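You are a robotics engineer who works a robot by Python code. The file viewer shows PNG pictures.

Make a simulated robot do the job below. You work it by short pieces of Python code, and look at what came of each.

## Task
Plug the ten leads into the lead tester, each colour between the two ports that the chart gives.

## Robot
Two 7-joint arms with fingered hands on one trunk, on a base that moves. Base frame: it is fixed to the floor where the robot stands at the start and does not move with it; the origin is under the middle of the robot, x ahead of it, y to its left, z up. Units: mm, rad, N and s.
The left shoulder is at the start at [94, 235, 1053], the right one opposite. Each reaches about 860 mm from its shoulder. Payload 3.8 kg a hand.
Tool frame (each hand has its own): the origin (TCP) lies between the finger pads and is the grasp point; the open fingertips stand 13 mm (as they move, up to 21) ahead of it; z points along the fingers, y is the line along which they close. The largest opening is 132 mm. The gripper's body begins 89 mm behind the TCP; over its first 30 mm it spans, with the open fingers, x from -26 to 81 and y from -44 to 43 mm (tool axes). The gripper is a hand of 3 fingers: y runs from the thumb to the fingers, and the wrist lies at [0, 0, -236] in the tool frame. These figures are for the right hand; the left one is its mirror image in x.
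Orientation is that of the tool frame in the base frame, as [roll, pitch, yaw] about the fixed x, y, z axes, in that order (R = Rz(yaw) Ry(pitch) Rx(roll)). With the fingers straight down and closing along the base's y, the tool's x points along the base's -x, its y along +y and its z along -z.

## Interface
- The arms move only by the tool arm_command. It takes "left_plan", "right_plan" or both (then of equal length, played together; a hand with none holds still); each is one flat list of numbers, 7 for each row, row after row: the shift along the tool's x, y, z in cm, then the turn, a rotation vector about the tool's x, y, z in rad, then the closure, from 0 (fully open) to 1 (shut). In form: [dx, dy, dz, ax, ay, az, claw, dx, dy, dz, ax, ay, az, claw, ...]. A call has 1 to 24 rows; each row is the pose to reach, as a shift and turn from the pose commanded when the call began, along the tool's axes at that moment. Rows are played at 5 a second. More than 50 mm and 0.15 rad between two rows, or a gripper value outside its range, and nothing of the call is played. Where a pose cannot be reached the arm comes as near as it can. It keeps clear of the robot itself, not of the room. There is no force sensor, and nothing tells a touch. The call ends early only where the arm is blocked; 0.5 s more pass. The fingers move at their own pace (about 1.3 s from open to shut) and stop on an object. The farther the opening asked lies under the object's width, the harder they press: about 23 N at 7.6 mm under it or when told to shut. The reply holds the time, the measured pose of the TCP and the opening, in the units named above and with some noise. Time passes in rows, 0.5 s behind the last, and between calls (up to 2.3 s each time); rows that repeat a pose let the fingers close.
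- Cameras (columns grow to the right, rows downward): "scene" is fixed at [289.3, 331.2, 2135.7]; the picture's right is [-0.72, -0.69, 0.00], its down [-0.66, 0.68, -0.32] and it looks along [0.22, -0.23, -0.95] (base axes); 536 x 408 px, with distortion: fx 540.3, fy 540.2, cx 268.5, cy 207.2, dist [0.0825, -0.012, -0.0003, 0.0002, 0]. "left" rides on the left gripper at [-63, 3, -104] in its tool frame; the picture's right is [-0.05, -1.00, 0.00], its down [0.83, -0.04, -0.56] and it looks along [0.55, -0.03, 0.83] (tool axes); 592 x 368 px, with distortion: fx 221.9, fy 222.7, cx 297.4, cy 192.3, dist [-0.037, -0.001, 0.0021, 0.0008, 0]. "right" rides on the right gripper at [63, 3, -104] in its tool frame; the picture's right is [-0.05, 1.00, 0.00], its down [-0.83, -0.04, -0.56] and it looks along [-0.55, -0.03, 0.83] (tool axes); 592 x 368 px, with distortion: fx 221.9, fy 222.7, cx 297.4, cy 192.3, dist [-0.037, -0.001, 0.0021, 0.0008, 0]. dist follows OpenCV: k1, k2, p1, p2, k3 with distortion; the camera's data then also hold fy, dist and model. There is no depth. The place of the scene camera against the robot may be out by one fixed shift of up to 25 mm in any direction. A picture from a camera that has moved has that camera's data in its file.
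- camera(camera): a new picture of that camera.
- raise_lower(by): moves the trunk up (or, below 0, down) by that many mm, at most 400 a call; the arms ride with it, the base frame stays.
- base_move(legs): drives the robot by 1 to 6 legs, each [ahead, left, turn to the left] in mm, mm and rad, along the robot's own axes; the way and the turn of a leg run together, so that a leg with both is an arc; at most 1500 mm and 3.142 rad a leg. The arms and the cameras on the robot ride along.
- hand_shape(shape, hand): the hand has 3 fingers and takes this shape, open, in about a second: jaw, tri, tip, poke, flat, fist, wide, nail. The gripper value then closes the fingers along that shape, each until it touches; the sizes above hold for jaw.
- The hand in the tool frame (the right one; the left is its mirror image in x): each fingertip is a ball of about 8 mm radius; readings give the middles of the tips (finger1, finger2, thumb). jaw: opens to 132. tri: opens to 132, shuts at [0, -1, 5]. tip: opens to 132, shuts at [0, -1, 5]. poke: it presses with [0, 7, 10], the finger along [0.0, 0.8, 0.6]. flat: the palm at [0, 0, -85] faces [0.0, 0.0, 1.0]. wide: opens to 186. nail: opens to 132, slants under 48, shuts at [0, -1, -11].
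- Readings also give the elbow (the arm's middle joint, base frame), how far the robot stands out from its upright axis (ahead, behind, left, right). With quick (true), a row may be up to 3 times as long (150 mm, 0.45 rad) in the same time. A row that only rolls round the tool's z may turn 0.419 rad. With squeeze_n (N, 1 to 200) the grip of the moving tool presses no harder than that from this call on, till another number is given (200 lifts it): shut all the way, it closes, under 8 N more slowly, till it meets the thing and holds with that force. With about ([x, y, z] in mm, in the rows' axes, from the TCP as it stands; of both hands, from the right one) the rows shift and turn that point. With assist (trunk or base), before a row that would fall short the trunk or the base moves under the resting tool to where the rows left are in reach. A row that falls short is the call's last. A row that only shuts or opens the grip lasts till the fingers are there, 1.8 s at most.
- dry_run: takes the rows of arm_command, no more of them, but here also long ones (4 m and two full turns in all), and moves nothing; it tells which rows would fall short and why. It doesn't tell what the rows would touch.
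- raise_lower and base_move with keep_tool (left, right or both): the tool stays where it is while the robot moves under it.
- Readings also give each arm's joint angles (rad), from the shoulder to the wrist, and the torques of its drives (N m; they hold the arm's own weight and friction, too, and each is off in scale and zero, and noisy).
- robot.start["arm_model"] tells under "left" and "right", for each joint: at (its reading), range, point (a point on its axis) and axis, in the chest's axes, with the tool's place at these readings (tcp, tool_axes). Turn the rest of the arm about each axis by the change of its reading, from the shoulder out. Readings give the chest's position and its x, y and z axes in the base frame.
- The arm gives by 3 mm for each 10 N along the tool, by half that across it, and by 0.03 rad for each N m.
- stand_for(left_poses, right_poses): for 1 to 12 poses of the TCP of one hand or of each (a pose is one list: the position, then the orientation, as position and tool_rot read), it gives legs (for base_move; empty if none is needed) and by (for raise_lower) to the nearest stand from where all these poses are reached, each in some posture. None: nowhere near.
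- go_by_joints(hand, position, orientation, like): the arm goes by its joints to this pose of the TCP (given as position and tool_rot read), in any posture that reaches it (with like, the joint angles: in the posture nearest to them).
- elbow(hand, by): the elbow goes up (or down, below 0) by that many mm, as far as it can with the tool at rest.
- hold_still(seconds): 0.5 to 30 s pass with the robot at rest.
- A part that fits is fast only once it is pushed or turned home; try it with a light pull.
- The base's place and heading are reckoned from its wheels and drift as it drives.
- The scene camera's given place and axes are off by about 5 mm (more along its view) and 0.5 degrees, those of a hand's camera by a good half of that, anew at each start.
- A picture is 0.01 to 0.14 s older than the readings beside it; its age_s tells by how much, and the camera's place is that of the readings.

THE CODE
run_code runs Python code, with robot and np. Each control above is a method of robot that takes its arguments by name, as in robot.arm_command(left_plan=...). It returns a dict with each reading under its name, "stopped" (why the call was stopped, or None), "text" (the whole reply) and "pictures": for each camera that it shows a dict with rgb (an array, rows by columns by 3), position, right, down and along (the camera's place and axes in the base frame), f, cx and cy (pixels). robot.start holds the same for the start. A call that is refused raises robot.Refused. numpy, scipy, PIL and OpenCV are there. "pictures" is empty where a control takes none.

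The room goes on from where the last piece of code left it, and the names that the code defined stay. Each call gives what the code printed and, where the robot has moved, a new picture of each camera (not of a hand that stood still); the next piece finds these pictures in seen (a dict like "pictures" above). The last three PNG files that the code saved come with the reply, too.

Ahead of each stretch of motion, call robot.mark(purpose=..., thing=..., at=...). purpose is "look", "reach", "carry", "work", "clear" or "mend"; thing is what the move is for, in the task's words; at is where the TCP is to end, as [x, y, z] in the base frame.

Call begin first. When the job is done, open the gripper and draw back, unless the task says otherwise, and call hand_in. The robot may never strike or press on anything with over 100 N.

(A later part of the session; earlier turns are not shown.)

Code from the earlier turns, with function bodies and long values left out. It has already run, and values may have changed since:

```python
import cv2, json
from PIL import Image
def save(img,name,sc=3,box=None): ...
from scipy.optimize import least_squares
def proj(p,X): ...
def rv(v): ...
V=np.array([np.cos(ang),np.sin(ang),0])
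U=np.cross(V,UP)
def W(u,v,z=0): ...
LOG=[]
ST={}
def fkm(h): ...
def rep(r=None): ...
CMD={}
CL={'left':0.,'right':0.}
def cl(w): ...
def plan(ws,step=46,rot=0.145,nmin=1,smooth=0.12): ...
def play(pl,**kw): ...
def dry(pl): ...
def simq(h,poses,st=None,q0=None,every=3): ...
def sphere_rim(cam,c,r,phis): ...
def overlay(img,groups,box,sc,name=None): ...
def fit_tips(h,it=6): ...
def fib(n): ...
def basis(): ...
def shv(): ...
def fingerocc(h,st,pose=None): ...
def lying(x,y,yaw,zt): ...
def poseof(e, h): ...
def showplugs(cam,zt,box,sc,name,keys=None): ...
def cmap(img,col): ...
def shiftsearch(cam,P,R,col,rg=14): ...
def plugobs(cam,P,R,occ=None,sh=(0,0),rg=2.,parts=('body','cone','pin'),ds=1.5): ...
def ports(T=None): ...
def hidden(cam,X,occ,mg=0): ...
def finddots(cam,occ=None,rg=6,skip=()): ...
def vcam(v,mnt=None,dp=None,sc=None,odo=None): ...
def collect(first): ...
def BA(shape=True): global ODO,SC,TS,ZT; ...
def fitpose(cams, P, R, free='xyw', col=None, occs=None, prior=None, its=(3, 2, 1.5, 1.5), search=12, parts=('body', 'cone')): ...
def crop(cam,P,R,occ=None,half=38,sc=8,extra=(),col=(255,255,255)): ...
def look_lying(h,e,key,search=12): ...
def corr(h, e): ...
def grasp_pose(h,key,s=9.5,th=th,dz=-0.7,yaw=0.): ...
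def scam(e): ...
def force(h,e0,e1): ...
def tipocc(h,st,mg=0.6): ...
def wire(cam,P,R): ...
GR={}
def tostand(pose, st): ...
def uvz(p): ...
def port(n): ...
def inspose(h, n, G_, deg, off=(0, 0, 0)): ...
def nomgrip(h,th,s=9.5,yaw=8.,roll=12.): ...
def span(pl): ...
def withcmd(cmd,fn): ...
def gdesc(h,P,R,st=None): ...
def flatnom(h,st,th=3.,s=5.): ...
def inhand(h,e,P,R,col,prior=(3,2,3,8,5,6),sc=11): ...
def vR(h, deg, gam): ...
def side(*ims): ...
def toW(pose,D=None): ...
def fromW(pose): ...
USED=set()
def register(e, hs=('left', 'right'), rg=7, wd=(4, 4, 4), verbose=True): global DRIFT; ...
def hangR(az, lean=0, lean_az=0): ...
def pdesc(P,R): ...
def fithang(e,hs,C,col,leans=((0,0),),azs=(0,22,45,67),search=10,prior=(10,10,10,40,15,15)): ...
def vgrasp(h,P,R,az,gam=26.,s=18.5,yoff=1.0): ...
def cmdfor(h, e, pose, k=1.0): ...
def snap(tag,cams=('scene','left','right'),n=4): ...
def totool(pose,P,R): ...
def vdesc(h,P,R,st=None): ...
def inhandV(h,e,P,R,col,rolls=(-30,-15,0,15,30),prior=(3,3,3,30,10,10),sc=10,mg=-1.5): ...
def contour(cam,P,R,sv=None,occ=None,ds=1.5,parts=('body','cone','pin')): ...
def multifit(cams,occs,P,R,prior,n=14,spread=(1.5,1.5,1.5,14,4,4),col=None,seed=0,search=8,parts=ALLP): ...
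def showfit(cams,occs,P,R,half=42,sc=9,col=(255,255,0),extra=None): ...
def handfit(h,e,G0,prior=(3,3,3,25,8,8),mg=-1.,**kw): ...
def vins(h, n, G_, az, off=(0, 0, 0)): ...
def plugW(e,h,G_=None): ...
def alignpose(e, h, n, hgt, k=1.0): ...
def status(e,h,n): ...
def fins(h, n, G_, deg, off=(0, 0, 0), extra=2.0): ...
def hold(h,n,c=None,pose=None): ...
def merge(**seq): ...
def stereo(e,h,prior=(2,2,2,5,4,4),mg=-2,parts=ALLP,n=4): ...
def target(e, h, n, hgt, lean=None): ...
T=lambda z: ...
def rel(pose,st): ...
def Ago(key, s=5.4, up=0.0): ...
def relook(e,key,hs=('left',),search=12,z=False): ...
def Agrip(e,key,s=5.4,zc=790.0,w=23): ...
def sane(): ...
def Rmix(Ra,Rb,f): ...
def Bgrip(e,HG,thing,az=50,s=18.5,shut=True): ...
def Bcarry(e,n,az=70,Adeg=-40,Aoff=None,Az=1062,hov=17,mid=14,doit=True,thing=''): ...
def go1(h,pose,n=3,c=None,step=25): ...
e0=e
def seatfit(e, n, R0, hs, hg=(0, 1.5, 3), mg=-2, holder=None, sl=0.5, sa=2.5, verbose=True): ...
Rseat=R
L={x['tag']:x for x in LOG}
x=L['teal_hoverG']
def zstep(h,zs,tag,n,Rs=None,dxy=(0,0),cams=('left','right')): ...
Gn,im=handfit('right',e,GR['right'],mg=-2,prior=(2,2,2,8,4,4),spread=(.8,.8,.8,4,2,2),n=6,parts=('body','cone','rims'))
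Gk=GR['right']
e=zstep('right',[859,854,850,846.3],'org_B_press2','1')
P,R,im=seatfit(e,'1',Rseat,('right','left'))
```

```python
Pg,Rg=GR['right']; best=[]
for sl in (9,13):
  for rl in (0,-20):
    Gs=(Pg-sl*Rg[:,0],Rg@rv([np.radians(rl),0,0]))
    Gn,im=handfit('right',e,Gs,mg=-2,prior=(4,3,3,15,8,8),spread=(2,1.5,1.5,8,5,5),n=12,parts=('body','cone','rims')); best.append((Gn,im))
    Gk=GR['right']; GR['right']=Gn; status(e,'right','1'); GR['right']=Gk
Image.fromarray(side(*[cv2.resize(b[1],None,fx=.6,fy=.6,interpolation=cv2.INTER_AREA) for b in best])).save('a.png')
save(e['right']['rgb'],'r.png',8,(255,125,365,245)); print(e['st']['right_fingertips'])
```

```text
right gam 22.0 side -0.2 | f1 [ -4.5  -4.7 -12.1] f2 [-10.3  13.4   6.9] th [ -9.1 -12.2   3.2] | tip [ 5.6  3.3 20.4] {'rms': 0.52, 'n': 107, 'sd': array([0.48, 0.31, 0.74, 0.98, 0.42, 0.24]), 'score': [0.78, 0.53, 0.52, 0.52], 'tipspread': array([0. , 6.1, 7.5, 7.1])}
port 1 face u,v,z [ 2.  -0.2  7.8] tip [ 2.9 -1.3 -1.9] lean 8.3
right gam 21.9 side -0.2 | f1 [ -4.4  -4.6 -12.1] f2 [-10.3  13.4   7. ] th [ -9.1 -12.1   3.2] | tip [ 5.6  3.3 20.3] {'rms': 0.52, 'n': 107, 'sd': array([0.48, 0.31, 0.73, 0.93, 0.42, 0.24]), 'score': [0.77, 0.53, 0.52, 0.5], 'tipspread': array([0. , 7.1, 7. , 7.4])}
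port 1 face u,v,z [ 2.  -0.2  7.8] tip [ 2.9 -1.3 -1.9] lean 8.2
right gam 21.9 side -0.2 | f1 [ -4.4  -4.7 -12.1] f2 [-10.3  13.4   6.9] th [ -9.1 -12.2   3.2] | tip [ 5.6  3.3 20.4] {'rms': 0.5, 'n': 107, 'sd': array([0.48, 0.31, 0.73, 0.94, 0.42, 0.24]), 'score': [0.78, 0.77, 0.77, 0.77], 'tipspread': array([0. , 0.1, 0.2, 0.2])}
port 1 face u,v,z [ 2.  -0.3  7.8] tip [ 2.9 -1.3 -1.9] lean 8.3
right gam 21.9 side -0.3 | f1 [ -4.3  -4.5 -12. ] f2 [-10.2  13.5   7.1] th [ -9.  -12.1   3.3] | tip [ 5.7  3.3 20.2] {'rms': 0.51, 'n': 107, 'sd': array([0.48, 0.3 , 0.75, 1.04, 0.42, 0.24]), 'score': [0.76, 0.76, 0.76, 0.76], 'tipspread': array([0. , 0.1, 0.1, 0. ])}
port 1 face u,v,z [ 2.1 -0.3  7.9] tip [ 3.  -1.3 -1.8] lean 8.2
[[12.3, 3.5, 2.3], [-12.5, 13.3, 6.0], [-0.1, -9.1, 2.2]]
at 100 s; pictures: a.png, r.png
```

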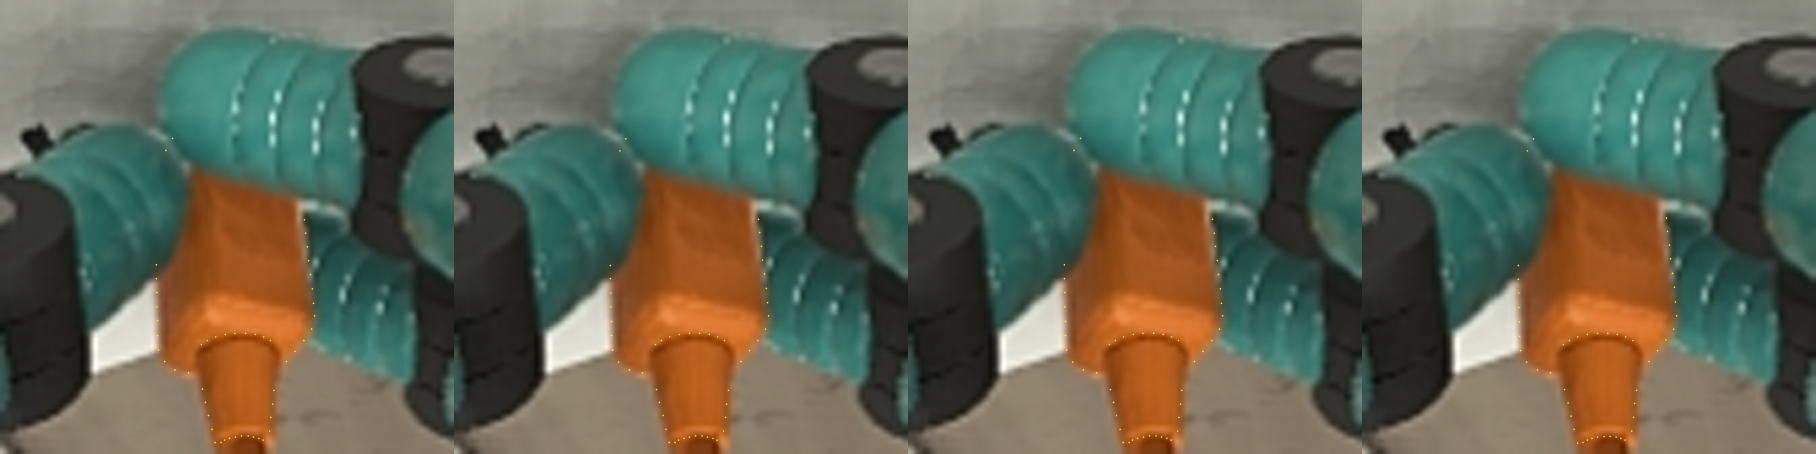

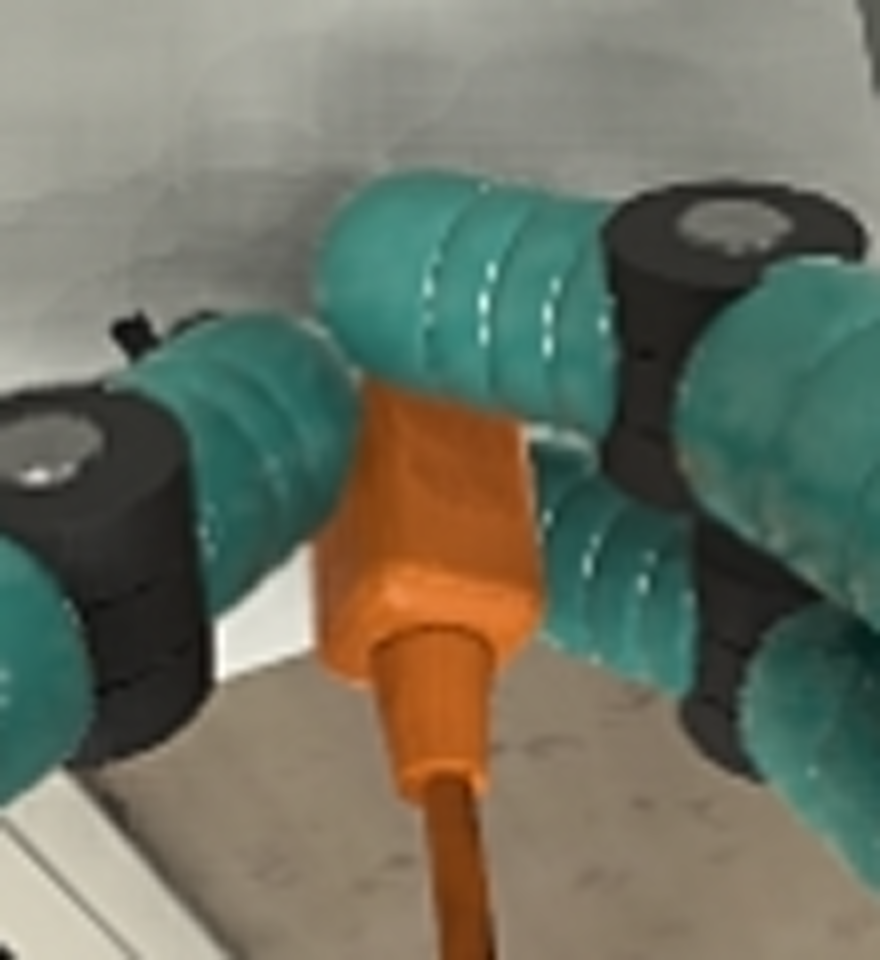

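```python
GR['right']=best[2][0]
def seatfit2(e,n,P0,R0,hs,mg=-2,sl=.6):
    # like seatfit, but starting from a given leaning pose; the pin's tip region is tied to the port
    cams=[e['cam'][h] for h in hs]; sv=shv(); parts=('body','cone','rims')
    oc=lambda k,m:[(e['W'][k][0]+e['W'][k][1]@c,r+m) for c,r in tipocc(k,e['st'])]
    occs=[sum([oc(k,mg if k==h else 0) for k in e['W']],[]) for h in hs]
    def ap(x):
        c=P0-13*R0[:,0]; R=R0@rv(np.radians(x[3:])); return c+x[:3]+13*R[:,0],R
    x=np.zeros(6)
    for rg in (2,1.5,1.5):
        P,R=ap(x); ob=[plugobs(c,P,R,o,(0,0),rg,parts,1.) for c,o in zip(cams,occs)]
        def f(x):
            Pn,Rn=ap(x); rr=np.concatenate([((proj(c,(o[0]@sv)@Rn.T+Pn)-o[1])*o[2]).sum(1)*o[3]/.5 for c,o in zip(cams,ob) if o is not None])
            rr=np.sign(rr)*np.sqrt(np.log1p(rr**2))*.5; a=Rn[:,0]; t=np.clip((Pn[2]-port(n)[2]+2)/-a[2],0,8); q=Pn+t*a-port(n)
            return np.r_[rr,q[:2]/sl,x[3:]/8,x[:3]/5]
        x=least_squares(f,x).x
    P,R=ap(x); d=P-port(n); print('seat2',n,'face',np.round([d@U,d@V,d[2]],1),pdesc(P,R))
    return P,R,side(*[showfit([c],[o],P,R,half=36,sc=9) for c,o in zip(cams,occs)])
P,R,im=seatfit2(e,'1',*plugW(e,'right'),('right','left')); Image.fromarray(im).save('a.png')
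GR['right']=totool(e['W']['right'],P,R); print(vdesc('right',*GR['right'])); status(e,'right','1')
```

```text
seat2 1 face [-0.7  0.5  6.3] face [ -4.2  86.3 836.3] lean 7.1 to -145, face az 46.2
gam 20.6 side -0.2 | f1 [ -6.   -6.5 -14.3] f2 [-11.3  12.7   3.7] th [-10.4 -13.1   1.5] | tip [ 3.1  3.3 22.6]
port 1 face u,v,z [-0.7  0.5  6.3] tip [ 0.  -0.5 -3.4] lean 7.1
at 100 s; pictures: a.png
```

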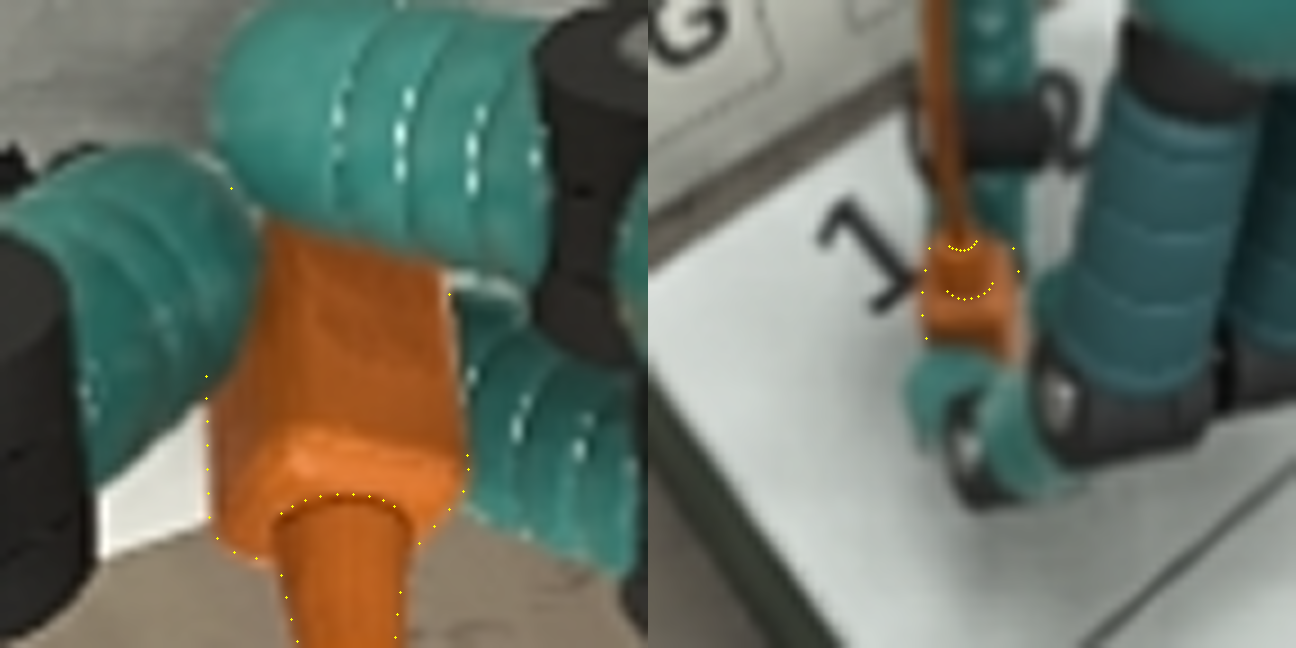

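```python
a=alignpose(e,'right','1',8.3); b=alignpose(e,'right','1',0.0)
p0,R0_=CMD['right']
robot.mark(purpose='mend',thing='orange plug in port 1',at=[float(x) for x in b[0]])
pl={'right':[(a[0],a[1],1.),(a[0],a[1],1.)]+[(a[0]+(b[0]-a[0])*f,a[1],1.) for f in (.35,.7,1)]}
play(pl,squeeze_n=22)
e=snap('org_B_press3',('left','right')); register(e,verbose=False); print('force',force('right',e0,e).round(1),ST['right_width'],ST['right_fingertips']); status(e,'right','1')
P,R,im=seatfit2(e,'1',*plugW(e,'right'),('right','left')); Image.fromarray(im).save('a.png')
print(vdesc('right',*totool(e['W']['right'],P,R)))
```

```text
right rows 5 err [-1.8 -0.   5.1] [ 0. -1.  4.]
force [-2.1 -3.8  7.5] 7.3 [[12.2, 3.6, 2.3], [-11.9, 12.7, 5.0], [-0.1, -7.7, 2.3]]
port 1 face u,v,z [ 0.3 -0.6  3.7] tip [ 0.3 -0.6 -6.1] lean 0.1
seat2 1 face [ 0.1 -0.2  4. ] face [ -3.5  85.6 834.1] lean 1.8 to 39, face az 47.7
gam 19.0 side -1.3 | f1 [ -6.2  -5.9 -14.8] f2 [-11.7  11.7   3.4] th [ -9.9 -11.7   0.4] | tip [ 2.4  2.8 22.6]
at 102 s; pictures: scene, right, a.png
```

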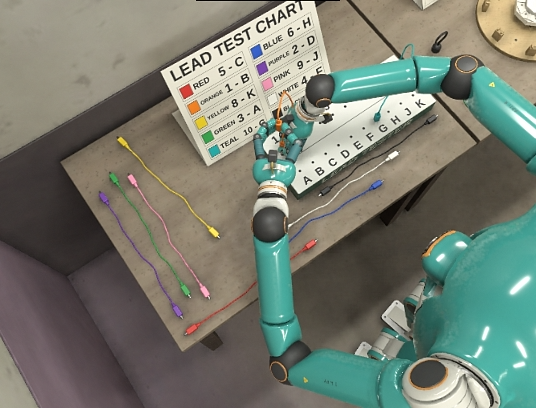

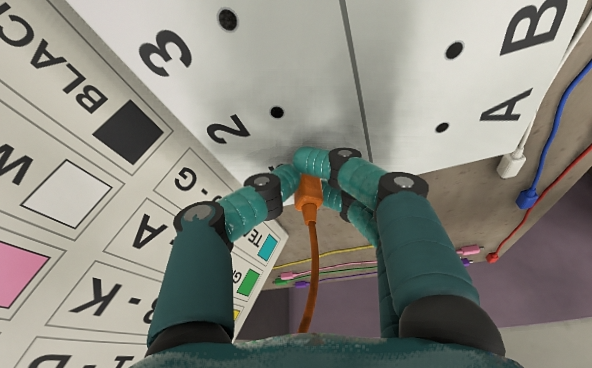

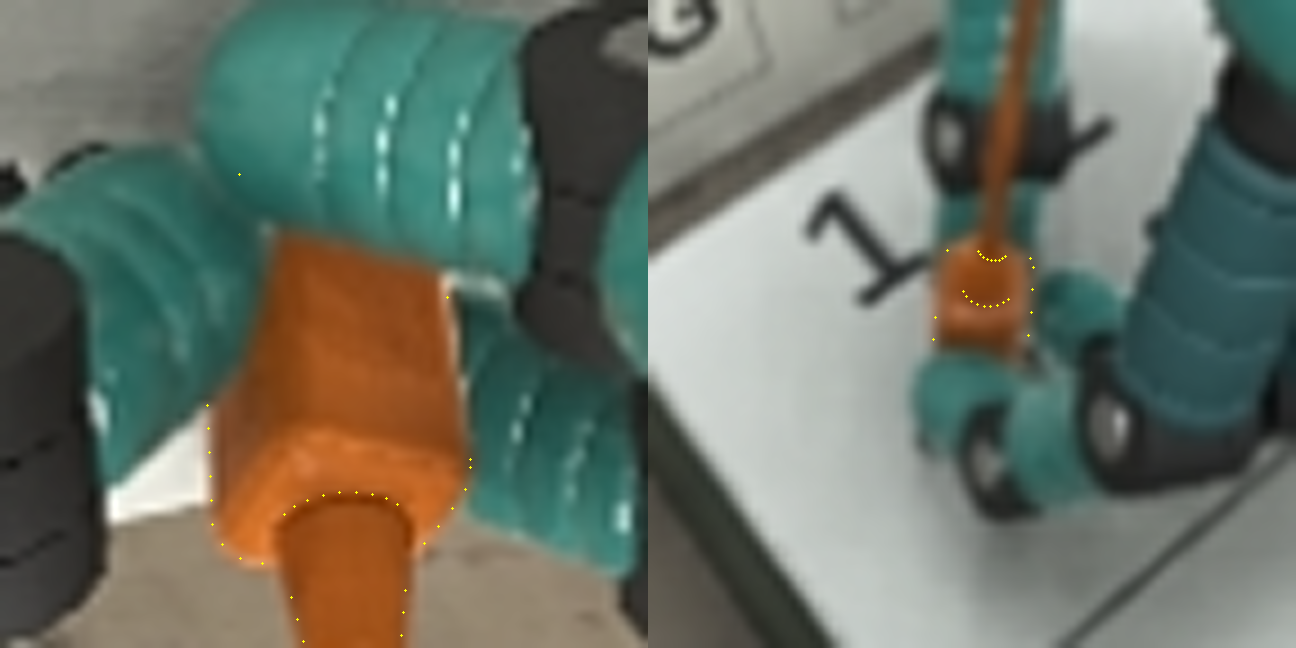

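```python
GR['right']=totool(e['W']['right'],P,R); Pst=(P,R)
p0,Rc=CMD['right']
pl={'right':[(p0+[0,0,4.5],Rc,1.),(p0+[0,0,4.5],Rc,cl(20)),(p0+[0,0,10],Rc,cl(20)),(p0+[0,0,15],Rc,cl(20)),(p0+[0,0,15],Rc,cl(20)),(p0+[0,0,15],Rc,1.)]}
play(pl,squeeze_n=22)
e=snap('org_B_regrip',('left','right')); register(e,verbose=False); print('force',force('right',e0,e).round(1),ST['right_width'],ST['right_fingertips'])
P,R,im=seatfit2(e,'1',*Pst,('right','left')); Image.fromarray(im).save('a.png')
GR['right']=totool(e['W']['right'],P,R); print(vdesc('right',*GR['right'])); status(e,'right','1')
```

```text
right rows 6 err [-1.3  1.7 -0.3] [-1.  0.  2.]
force [-0.7 -0.7  0.4] 7.1 [[11.7, 6.8, 5.4], [-11.2, 13.2, 5.4], [0.4, -12.6, 3.6]]
seat2 1 face [0.  0.5 2.3] face [ -3.5  86.2 832.4] lean 1.7 to -134, face az 46.1
gam 22.0 side 0.3 | f1 [-12.6  -1.6 -14.4] f2 [-21.1  13.3   2. ] th [-18.6 -14.9   2.7] | tip [ 7.4  2.2 31.3]
port 1 face u,v,z [0.  0.5 2.3] tip [ 0.3  0.3 -7.5] lean 1.7
at 105 s; pictures: scene, right, a.png
```

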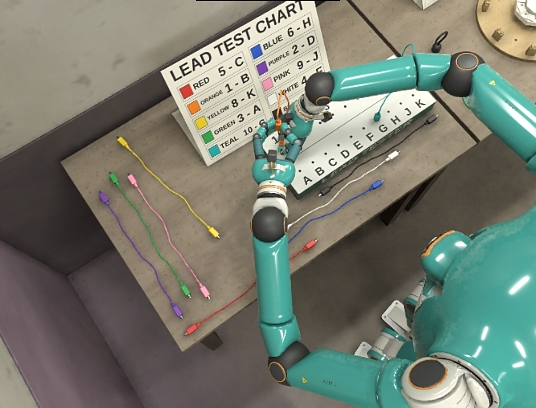

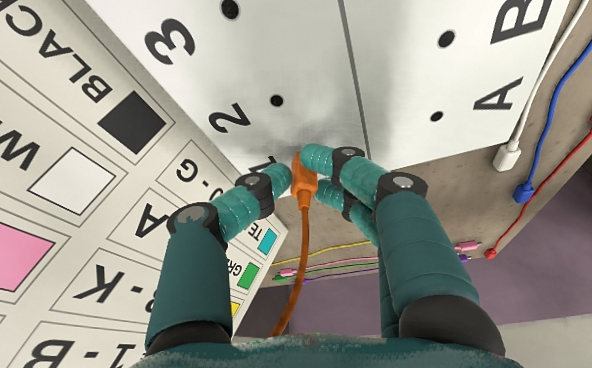

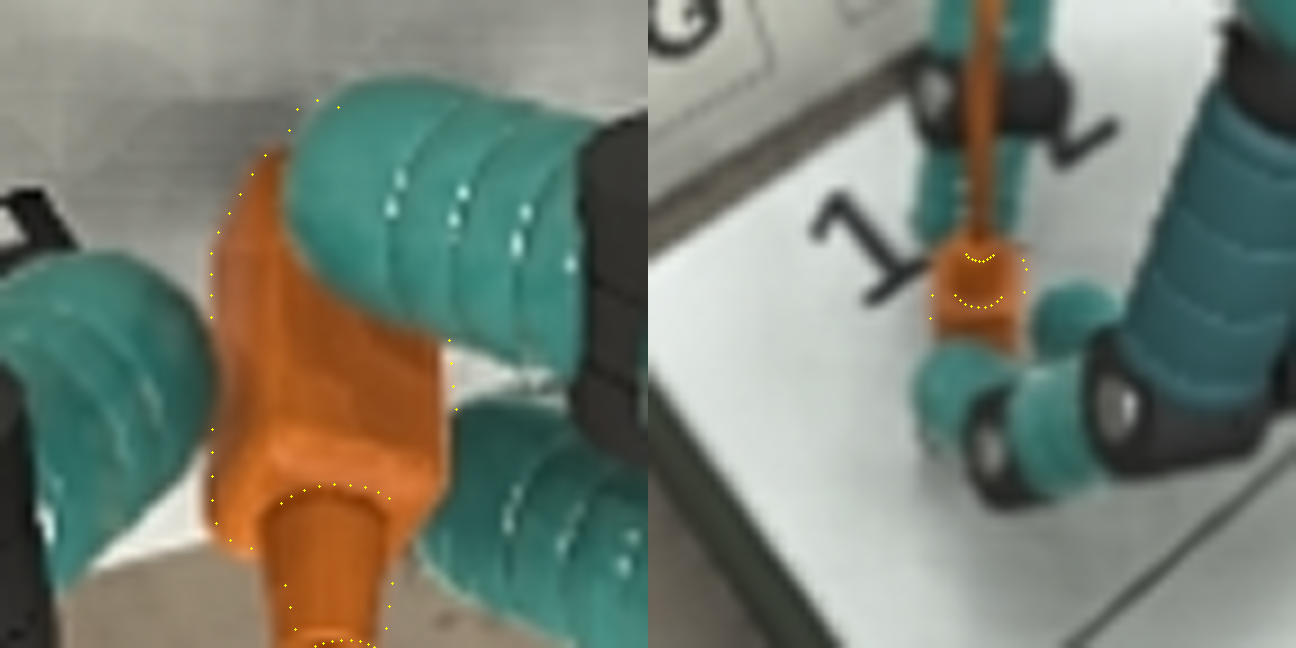

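```python
z=CMD['right'][0][2]
robot.mark(purpose='work',thing='orange plug in port 1',at=[float(x) for x in CMD['right'][0]+[0,0,-4]])
e=zstep('right',[z-3.5,z-7,z-10.5],'org_B_press4','1')
P,R,im=seatfit(e,'1',Pst[1],('right','left')); Image.fromarray(im).save('a.png'); print(ST['right_fingertips'])
```

```text
right rows 3 err [-1.5 -0.3  4.6] [0. 1. 3.]
org_B_press4 cmd z 844.4 z 850.2 force [-5.  -4.1  9.1] w 7.0
port 1 face u,v,z [ 1.5  0.2 -2. ] tip [  1.7  -0.  -11.8] lean 1.6
seat 1 ('right', 'left') height 0.8 +-0.4 others [np.float64(0.8), np.float64(0.7)] play [ 0.2 -0.2] lean [ 1.  -0.6] roll 2.3
[[11.7, 3.2, 3.4], [-11.2, 13.2, 5.4], [0.1, -9.1, 2.7]]
at 106 s; pictures: scene, right, a.png
```

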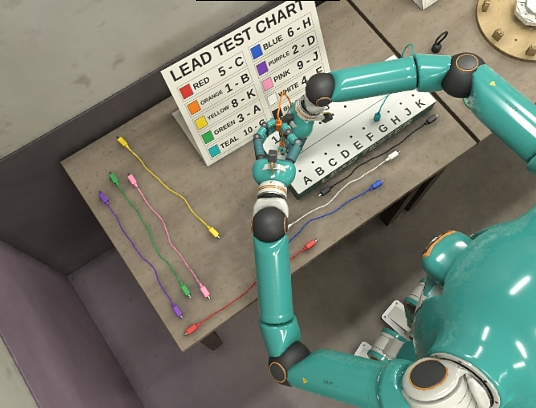

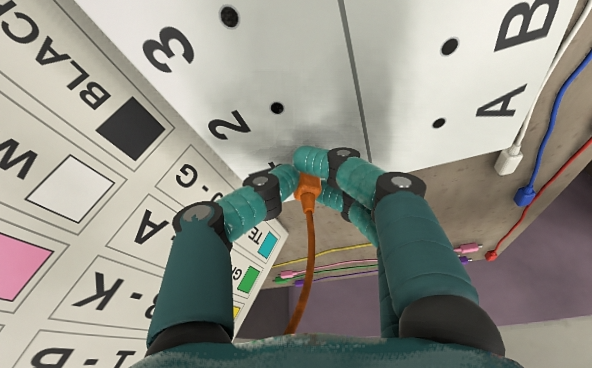

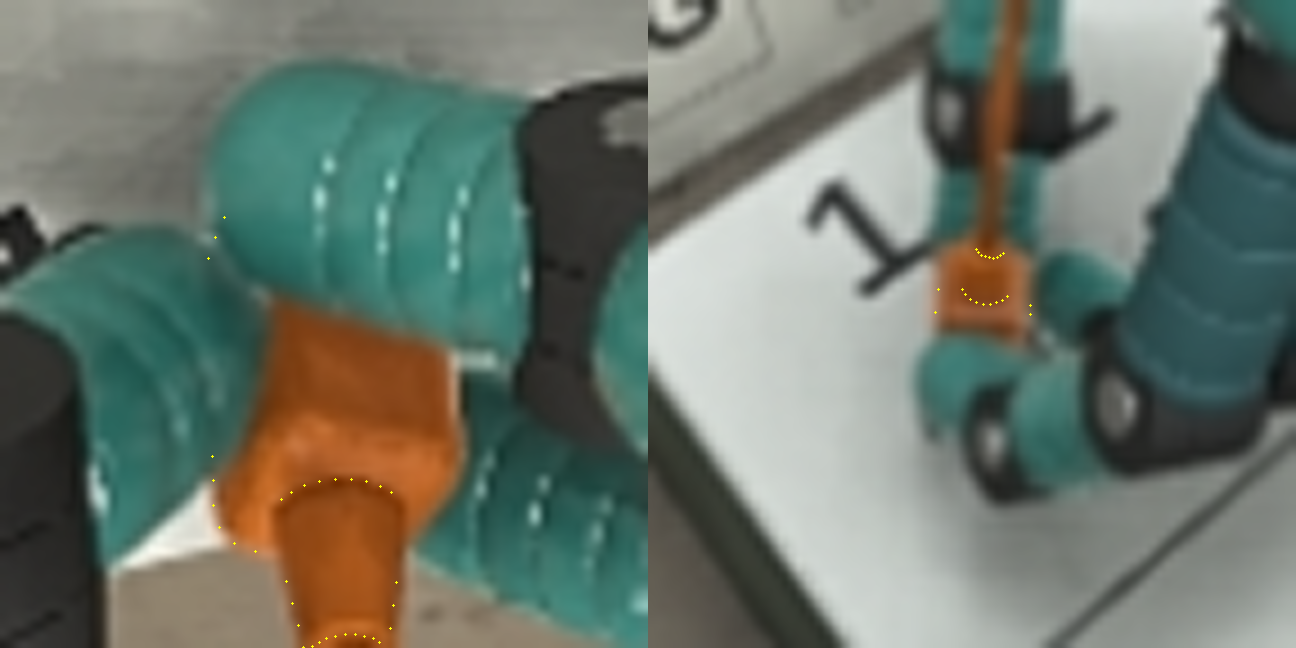

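```python
zc=CMD['right'][0][2]; zp=e['W']['right'][0][2]; Rseat=R
e=zstep('right',[zc-2.5,zc-2.5,zc+4,zp+3.5],'org_B_pull3','1')
P,R,im=seatfit(e,'1',Rseat,('right','left')); Image.fromarray(im).save('a.png'); print(ST['right_fingertips'])
```

```text
right rows 4 err [-1.  -1.4 -2.6] [-6.  5.  1.]
org_B_pull3 cmd z 853.7 z 850.7 force [-3.6 -2.6 -1.3] w 5.5
port 1 face u,v,z [ 2.   0.4 -1.5] tip [  2.3   0.1 -11.2] lean 2.1
seat 1 ('right', 'left') height 0.3 +-0.4 others [np.float64(0.3), np.float64(0.3)] play [ 0.1 -0.1] lean [ 1.1 -0.3] roll 1.8
[[11.6, 3.0, 4.0], [-11.3, 13.5, 4.9], [0.1, -9.1, 2.7]]
at 107 s; pictures: scene, a.png
```

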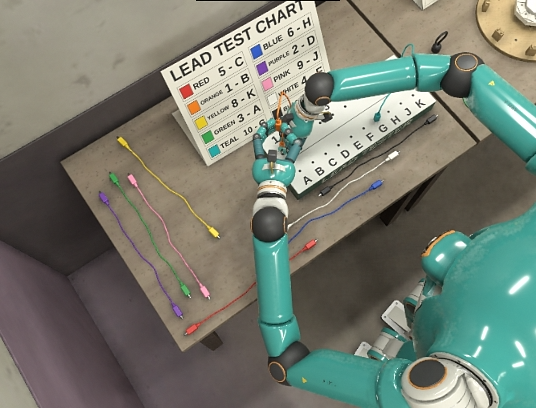

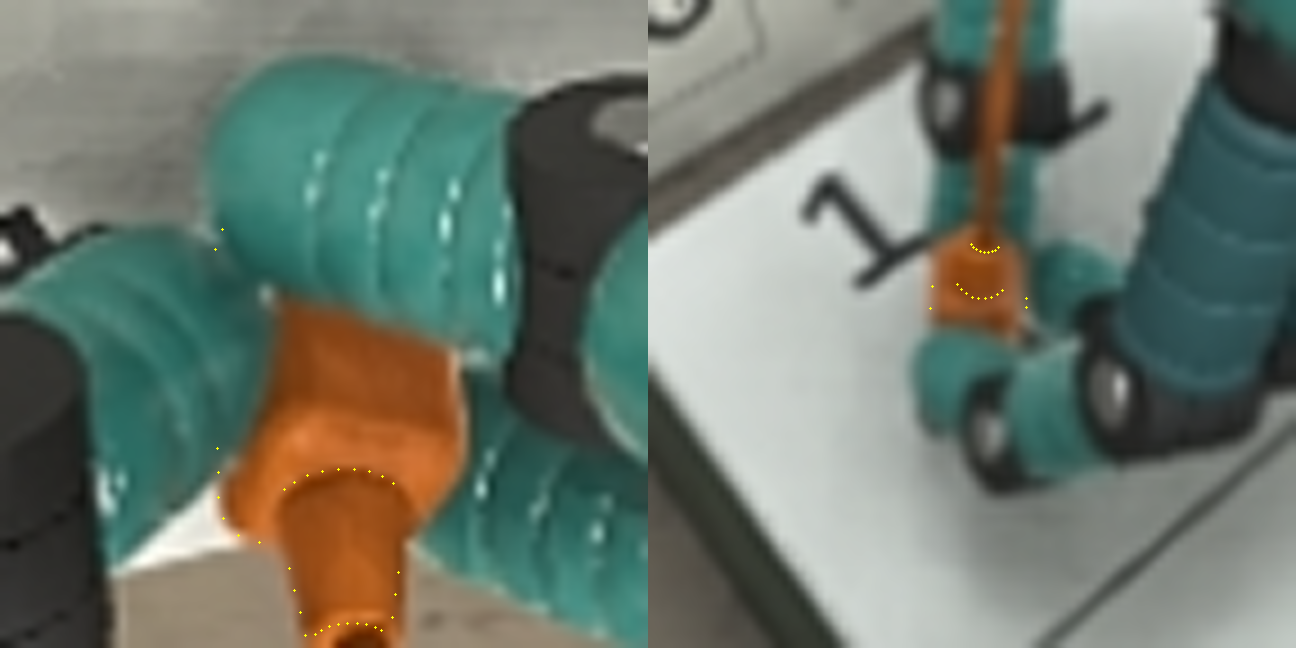

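```python
USED.add('1'); SEAT={'1':R}
def body(h,p,R,w=30):
    sx=1 if h=='right' else -1; y=w/2+8
    S=[([12,y,5],9),([-12,y,5],9),([0,-y,5],9),([12,y+16,-14],13),([-12,y+16,-14],13),([0,-y-11,-14],13),([12,46,-44],14),([-12,46,-44],14),([0,-46,-44],14),
       ([0,0,-110],47),([0,0,-160],45),([0,0,-200],42),([0,0,-236],45),([63*sx,3,-110],24)]
    return np.array([p+R@c for c,r in S]),np.array([r for c,r in S])
def gap(pl):
    n=len(next(iter(pl.values()))); o=[]
    for i in range(n):
        (A,ra),(B,rb)=[body(h,*(pl[h][i][:2] if h in pl else CMD[h])) for h in('left','right')]
        o.append((np.linalg.norm(A[:,None]-B[None],axis=2)-ra[:,None]-rb[None]).min())
    return np.round(o)
def Bleave_Ahover(e,n,Adeg,obs,hov=17,thing='',doit=True,back=(36,0,-14),Avia=None,extra=4):
    p,Rc=CMD['right']; p=p+[0,0,-2.5]
    first=[(p,Rc,1.),(p,Rc,cl(30))]
    Ah=cmdfor('left',e,fins('left',n,GR['left'],Adeg,(0,0,hov),extra),k=0); pa,Ra=CMD['left']
    CLs=CL['right']; CL['right']=cl(30)
    wb=[(p+Rc@np.array(back,float)+[0,0,14],Rc,cl(30)),(obs[0],obs[1],cl(36))]
    rb=withcmd({'right':(p,Rc)},lambda:plan({'right':wb},step=38))['right']; CL['right']=CLs
    wa=([] if Avia is None else [(Avia,Rmix(Ra,Ah[1],.6))])+[(Ah[0]+[0,0,40],Ah[1]),Ah]
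    ra=plan({'left':wa},step=38)['left']
    pl=merge(right=first+rb,left=hold('left',4)+ra)
    print('gap',gap(pl)); simq('left',pl['left'],every=5); simq('right',pl['right'],every=5)
    if dry(pl) and doit:
        robot.mark(purpose='carry',thing=thing,at=[float(x) for x in Ah[0]])
        play(pl); rep()
    return pl
GR['left'],im=handfit('left',e,GR['left'],mg=-2,prior=(2,2,2,6,4,4),spread=(1,1,1,3,2,2),n=4); print(gdesc('left',*GR['left'],e['st']))
pl=Bleave_Ahover(e,'B',-20,(W(175,-62,912),vR('right',63,30)),thing='orange lead to port B',doit=False)
```

```text
left gam -87.4 side -3.3 | f1 [-30.9 -12.6   3.3] f2 [ -6.6 -13.9   3.7] th [-16.   12.2   2.7] | tip [26.8 -3.1  8. ] {'rms': 0.79, 'n': 157, 'sd': array([0.36, 0.06, 0.48, 0.51, 0.32, 0.13]), 'score': [0.48, 0.47, 0.46, 0.46], 'tipspread': array([0. , 0.4, 0.3, 2.5])}
tilt 2.6 yaw 3.3 roll 6.9 | f1 [-30.9 -12.6   3.3] f2 [ -6.6 -13.9   3.7] th [-16.   12.2   2.7] | tip [26.8 -3.1  8. ]
gap [54. 54. 59. 73. 90. 90. 92. 90. 85. 78. 74. 79. 82.]
   left 0 [ 0.93  0.52 -0.34  1.82  1.06 -0.74  1.37] 0.000 [-316. -365.  946.]
   left 5 [ 0.85  0.45 -0.37  1.87  0.85 -0.72  1.46] 0.000 [-296. -381.  920.]
   left 10 [ 0.43 -0.   -0.48  1.82  0.04 -0.49  1.54] 0.000 [-147. -488.  835.]
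   left 12 [ 0.41  0.   -0.49  1.75  0.03 -0.41  1.53] 0.000 [-147. -495.  834.]
   right 0 [ 1.54  0.72 -1.26  1.21  1.54 -1.09 -1.77] 0.000 [ 323. -103. 1114.]
   right 5 [ 1.45  1.08 -1.24  1.74  1.48 -1.03 -1.53] 0.000 [ 438. -129. 1139.]
   right 10 [ 1.29  1.55 -1.18  2.28  1.36 -0.83 -1.28] 0.000 [ 553. -216. 1189.]
   right 12 [ 1.29  1.55 -1.18  2.28  1.36 -0.83 -1.28] 0.000 [ 553. -216. 1189.]
dry 13 rows: every row is in reach
at 107 s; pictures: scene
```

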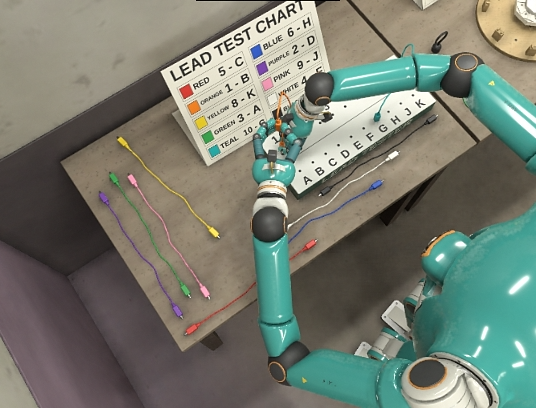

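```python
robot.mark(purpose='carry',thing='orange lead to port B',at=[float(x) for x in pl['left'][-1][0]])
play(pl); rep()
e=snap('org_A_hover'); register(e); e0=e
GR['left'],im=handfit('left',e,GR['left'],mg=-2,prior=(2,2,2,6,4,4),spread=(1,1,1,3,2,2),n=6); status(e,'left','B')
a,b=stereo(e,'left'); status(e,'left','B'); print(gdesc('left',*GR['left'],e['st']))
P,R,im=seatfit(e,'1',SEAT['1'],('left',))
Image.fromarray(side(a,b)).save('a.png')
```

```text
right rows 13 err [-1.2  0.7  0.5] [-3.  2.  3.]
left rows 13 err [ 1.2  0.3 -0.6] [ 0.  2. -0.]
left uvz [ 32.5   3.1 864.4] w 11.0 q [ 0.41 -0.02 -0.47  1.74  0.07 -0.41  1.48] elb [-144. -496.  834.]
right uvz [174.6 -63.3 912.5] w 34.3 q [ 1.27  1.55 -1.16  2.28  1.38 -0.84 -1.29] elb [ 553. -217. 1189.]
base uv [  89. -538.] hd 15.1 chest [70.7, -101.6, 1156.2] out [558.0, 280.0, 305.0, 601.0]
drift [-1.7  -2.66 -2.18]
  left ['3', '4', '5', '6', '7', '8', '9', 'D', 'E', 'F', 'J', 'K'] corr [-0.  -0.4  0.3 -0.3 -1.1 -0.5] res [0.1 0.  0.1 0.  0.2 0.1 0.1 0.1 0.  0.  0.1 0.1]
  right ['4', '5', '6', '8', 'C', 'D', 'E', 'F'] corr [0.  0.4 0.1 0.5 1.  1.1] res [0.1 0.1 0.1 0.1 0.  0.1 0.1 0.1]
left gam -87.9 side -4.3 | f1 [-32.1 -11.8   4.3] f2 [ -7.1 -13.    3.3] th [-16.8  12.8   4.6] | tip [27.8 -3.   9.3] {'rms': 0.7, 'n': 146, 'sd': array([0.38, 0.07, 0.52, 0.52, 0.34, 0.12]), 'score': [0.68, 0.68, 0.68, 0.68], 'tipspread': array([0. , 0.2, 0.2, 0.1])}
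port B face u,v,z [ 1.6  2.8 15.5] tip [1.5 2.  5.8] lean 4.7
{'rms': 0.65, 'n': 206, 'sd': array([0.11, 0.05, 0.13, 0.46, 0.19, 0.11]), 'score': [0.7, 0.7, 0.7, 0.7], 'tipspread': array([0., 0., 0., 0.])}
port B face u,v,z [ 1.4  2.2 16.3] tip [1.3 1.5 6.5] lean 4.1
tilt 2.7 yaw 4.3 roll 3.7 | f1 [-31.5 -11.9   3.1] f2 [ -6.5 -13.1   2.2] th [-16.2  12.7   3.9] | tip [27.2 -3.   8.7]
seat 1 ('left',) height 0.9 +-0.6 others [np.float64(0.2), np.float64(0.2)] play [-0.  0.] lean [-0.4  0.3] roll -15.3
at 111 s; pictures: scene, right, left, a.png
```

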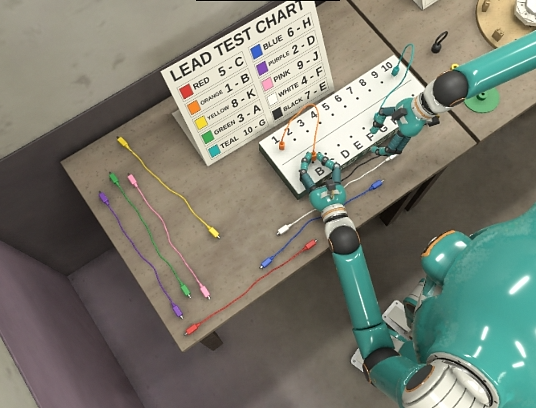

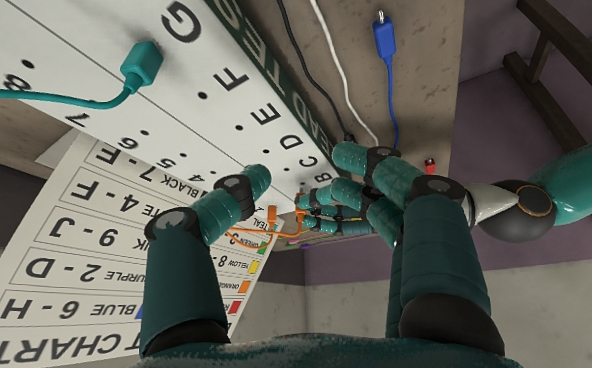

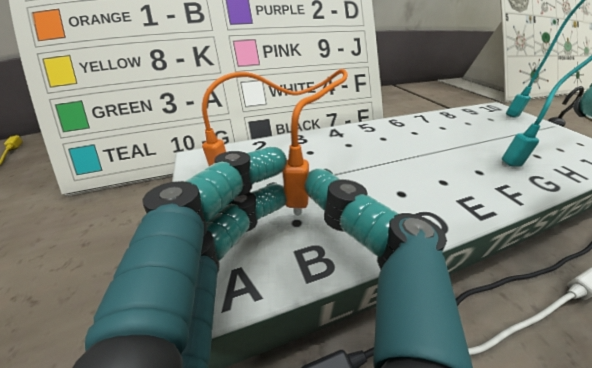

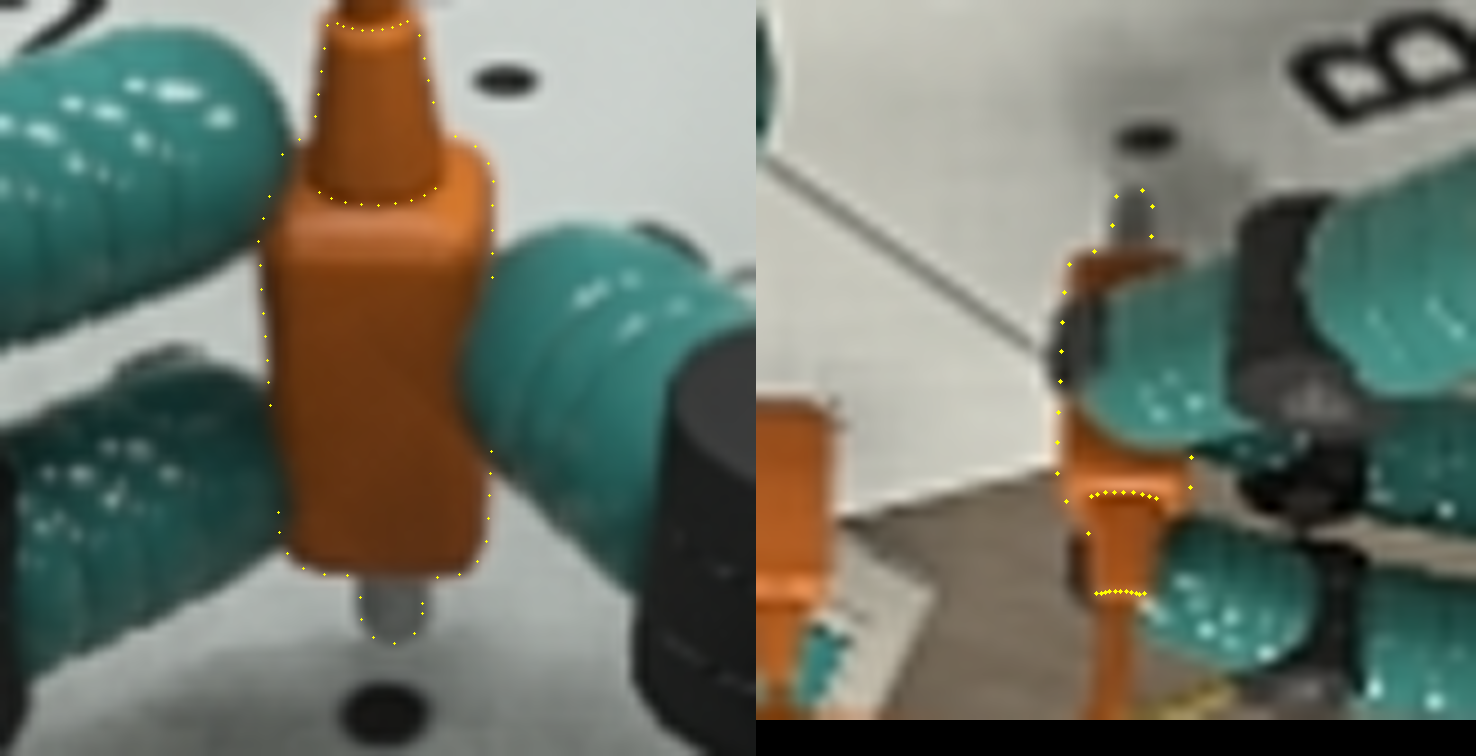

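```python
def tomouth(e,h,n,hgt=8.5,tag='',lean=None,k=1.):
    t=target(e,h,n,hgt,lean); p0,R0_=CMD[h]
    pl={h:[(np.r_[t[0][:2],p0[2]*.7+t[0][2]*.3],Rmix(R0_,t[1],.8),1.),(t[0],t[1],1.)]}
    play(pl); e=snap(tag,('left','right')); register(e,verbose=False); print('force',force(h,e0,e).round(1)); status(e,h,n); return e
e=tomouth(e,'left','B',tag='org_A_mouth')
Gk=GR['left']; a,b=stereo(e,'left',parts=('body','cone','rims')); status(e,'left','B'); print(gdesc('left',*GR['left'],e['st']))
Image.fromarray(side(a,b)).save('a.png')
```

```text
left rows 2 err [-0.3 -0.7 -0.1] [-0.  1. -1.]
force [-1.8  1.   1.8]
port B face u,v,z [-0.   0.3  8.5] tip [-0.1 -0.4 -1.2] lean 4.0
{'rms': 0.66, 'n': 179, 'sd': array([0.12, 0.05, 0.14, 0.44, 0.23, 0.13]), 'score': [0.7, 0.69, 0.68, 0.68], 'tipspread': array([0. , 1. , 0.9, 1. ])}
port B face u,v,z [0.2 1.3 8.2] tip [ 0.2  1.  -1.6] lean 1.4
tilt 5.3 yaw 3.9 roll 4.2 | f1 [-31.8 -12.    2.8] f2 [ -6.8 -12.9   3.1] th [-16.8  12.8   4.1] | tip [27.4 -2.8 10.2]
at 112 s; pictures: scene, left, a.png
```

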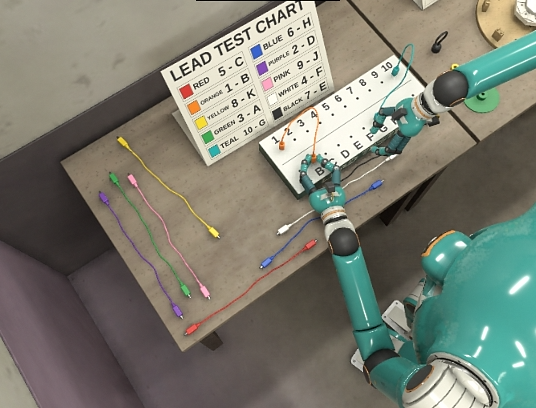

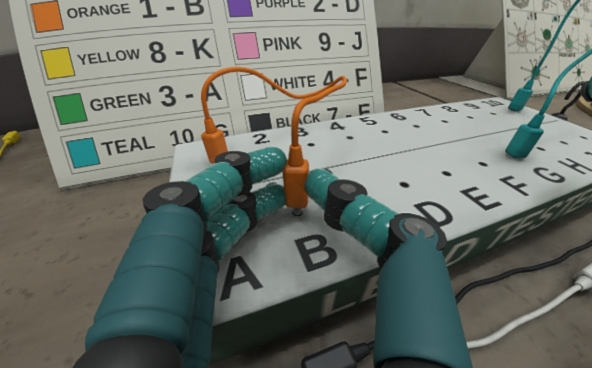

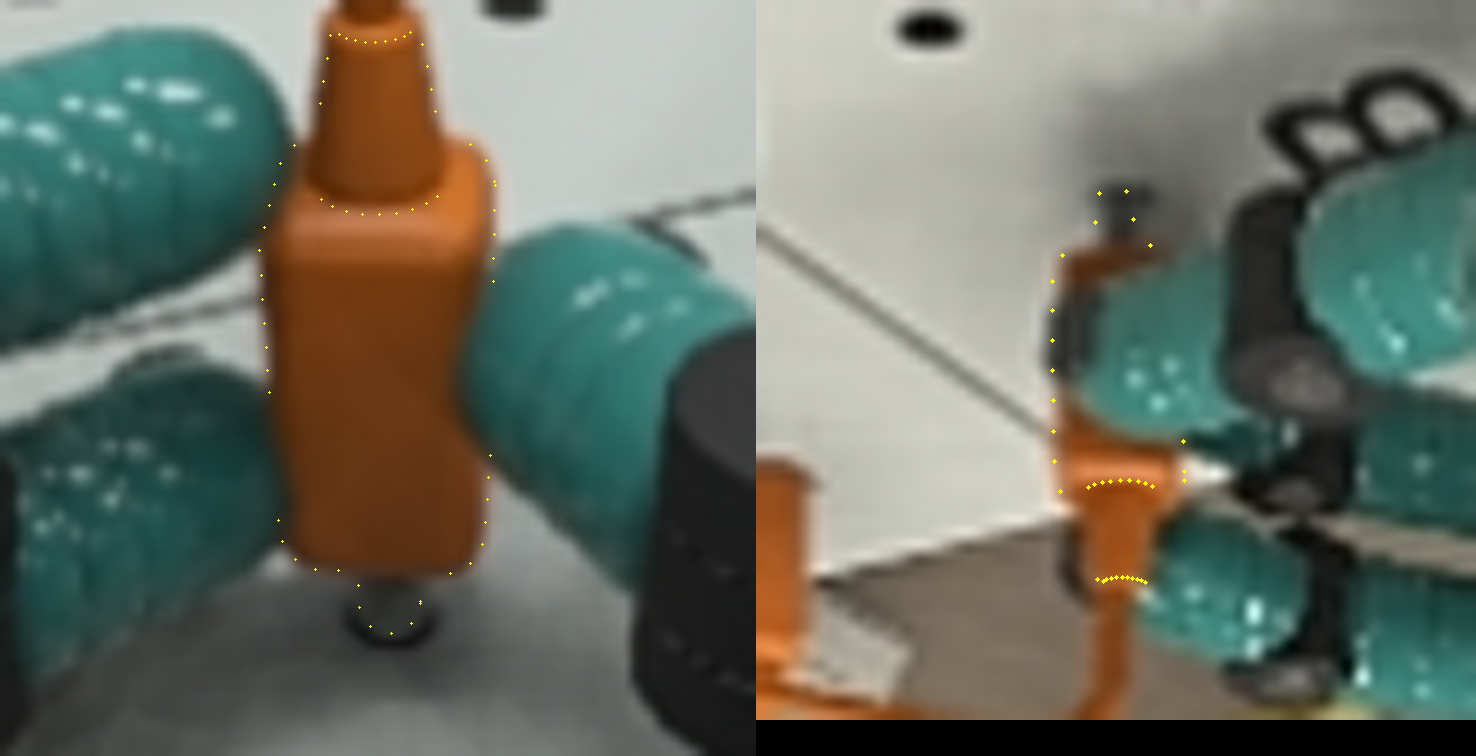

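```python
GR['left']=Gk; e0=e; Rseat=plugW(e,'left')[1]
z=CMD['left'][0][2]
robot.mark(purpose='work',thing='orange plug in port B',at=[float(x) for x in CMD['left'][0]+[0,0,-8.5]])
e=zstep('left',[z-3,z-6.5,z-10,z-13,z-15.5],'org_A_press','B')
P,R,im=seatfit(e,'B',Rseat,('left','right'),hg=(0,2,4,6),sa=5); Image.fromarray(im).save('a.png'); print(gdesc('left',*totool(e['W']['left'],P,R),e['st']))
```

```text
left rows 5 err [ 0.3 -1.8  5.8] [ -6. -10.   0.]
org_A_press cmd z 841.7 z 847.7 force [-0.2  1.7  9.4] w 11.0
port B face u,v,z [ 0.4  0.3 -0.6] tip [  0.4  -0.3 -10.4] lean 3.4
seat B ('left', 'right') height 0.5 +-0.2 others [np.float64(0.4), np.float64(0.4), np.float64(4.3)] play [-0.1  0.2] lean [1.2 1.1] roll 1.5
tilt 4.4 yaw 2.9 roll 2.0 | f1 [-30.2 -12.4   1.7] f2 [ -5.2 -12.9   1.5] th [-15.6  12.5   3.6] | tip [26.2 -2.3  8.7]
at 114 s; pictures: scene, left, a.png
```

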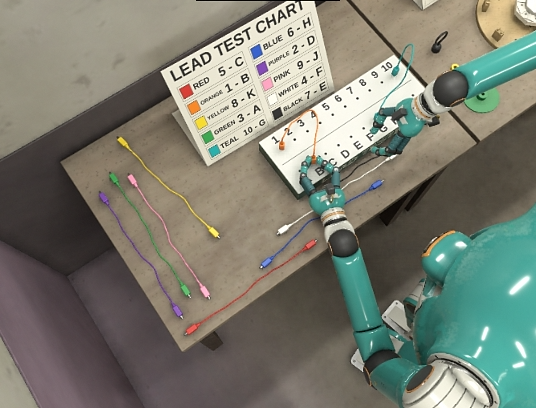

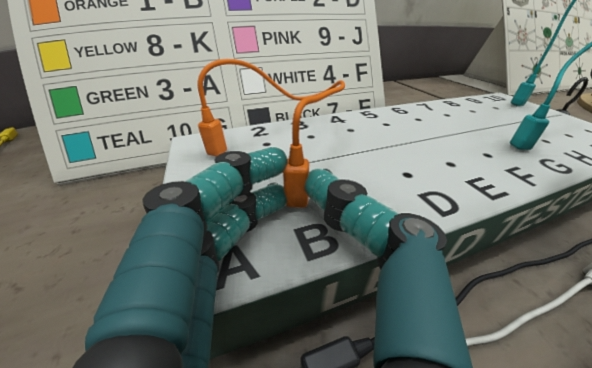

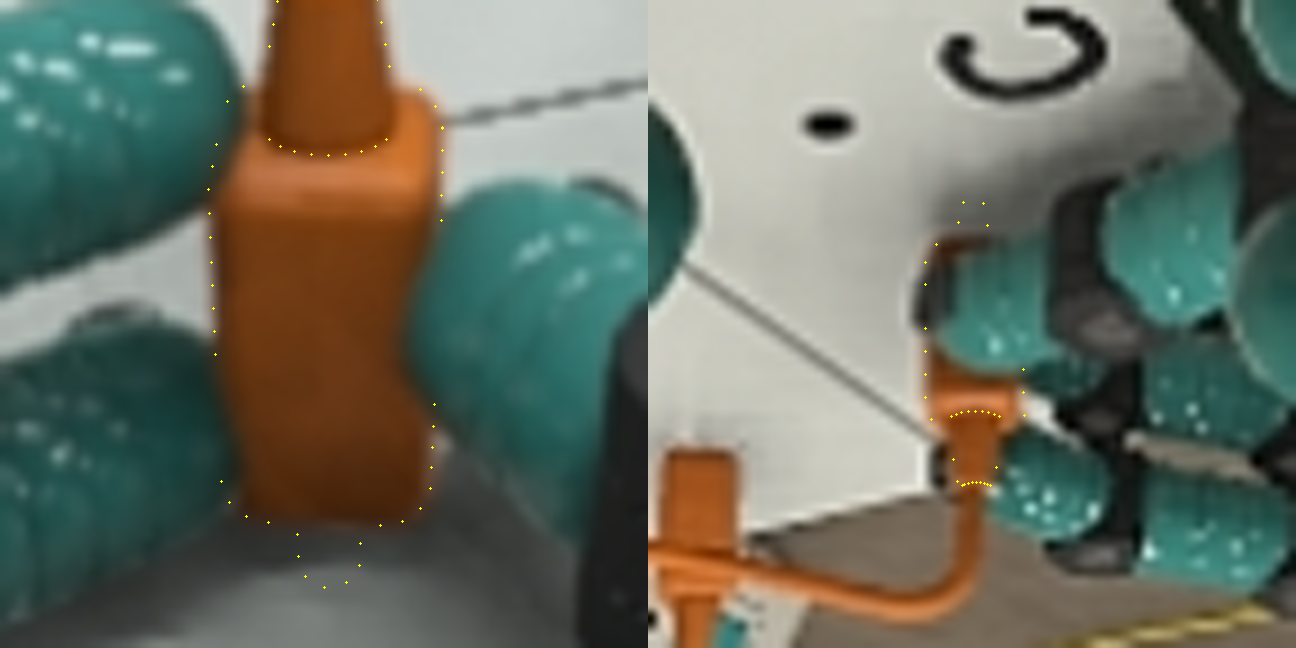

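```python
zc=CMD['left'][0][2]; zp=e['W']['left'][0][2]; Rseat=R
e=zstep('left',[zc-2,zc+4,zp+3.3],'org_A_pull','B',cams=('scene','left','right'))
P,R,im=seatfit(e,'B',Rseat,('left','right'),hg=(0,2),sa=5)
save(e['scene']['rgb'],'s.png',6,(250,70,400,200)); save(e['left']['rgb'],'l.png',4,(170,30,390,220)); save(e['right']['rgb'],'r.png',6,(190,160,350,290))
```

```text
left rows 3 err [ 1.1 -1.  -1.1] [ 5.  6. -2.]
org_A_pull cmd z 851.0 z 848.8 force [-2.3  2.3 -4.9] w 11.2
port B face u,v,z [0.2 0.  0.3] tip [ 0.2 -0.7 -9.5] lean 4.3
seat B ('left', 'right') height 0.3 +-0.2 others [np.float64(0.3)] play [0.1 0.2] lean [1.3 1.7] roll -2.5
at 115 s; pictures: scene, left, s.png, l.png, r.png
```

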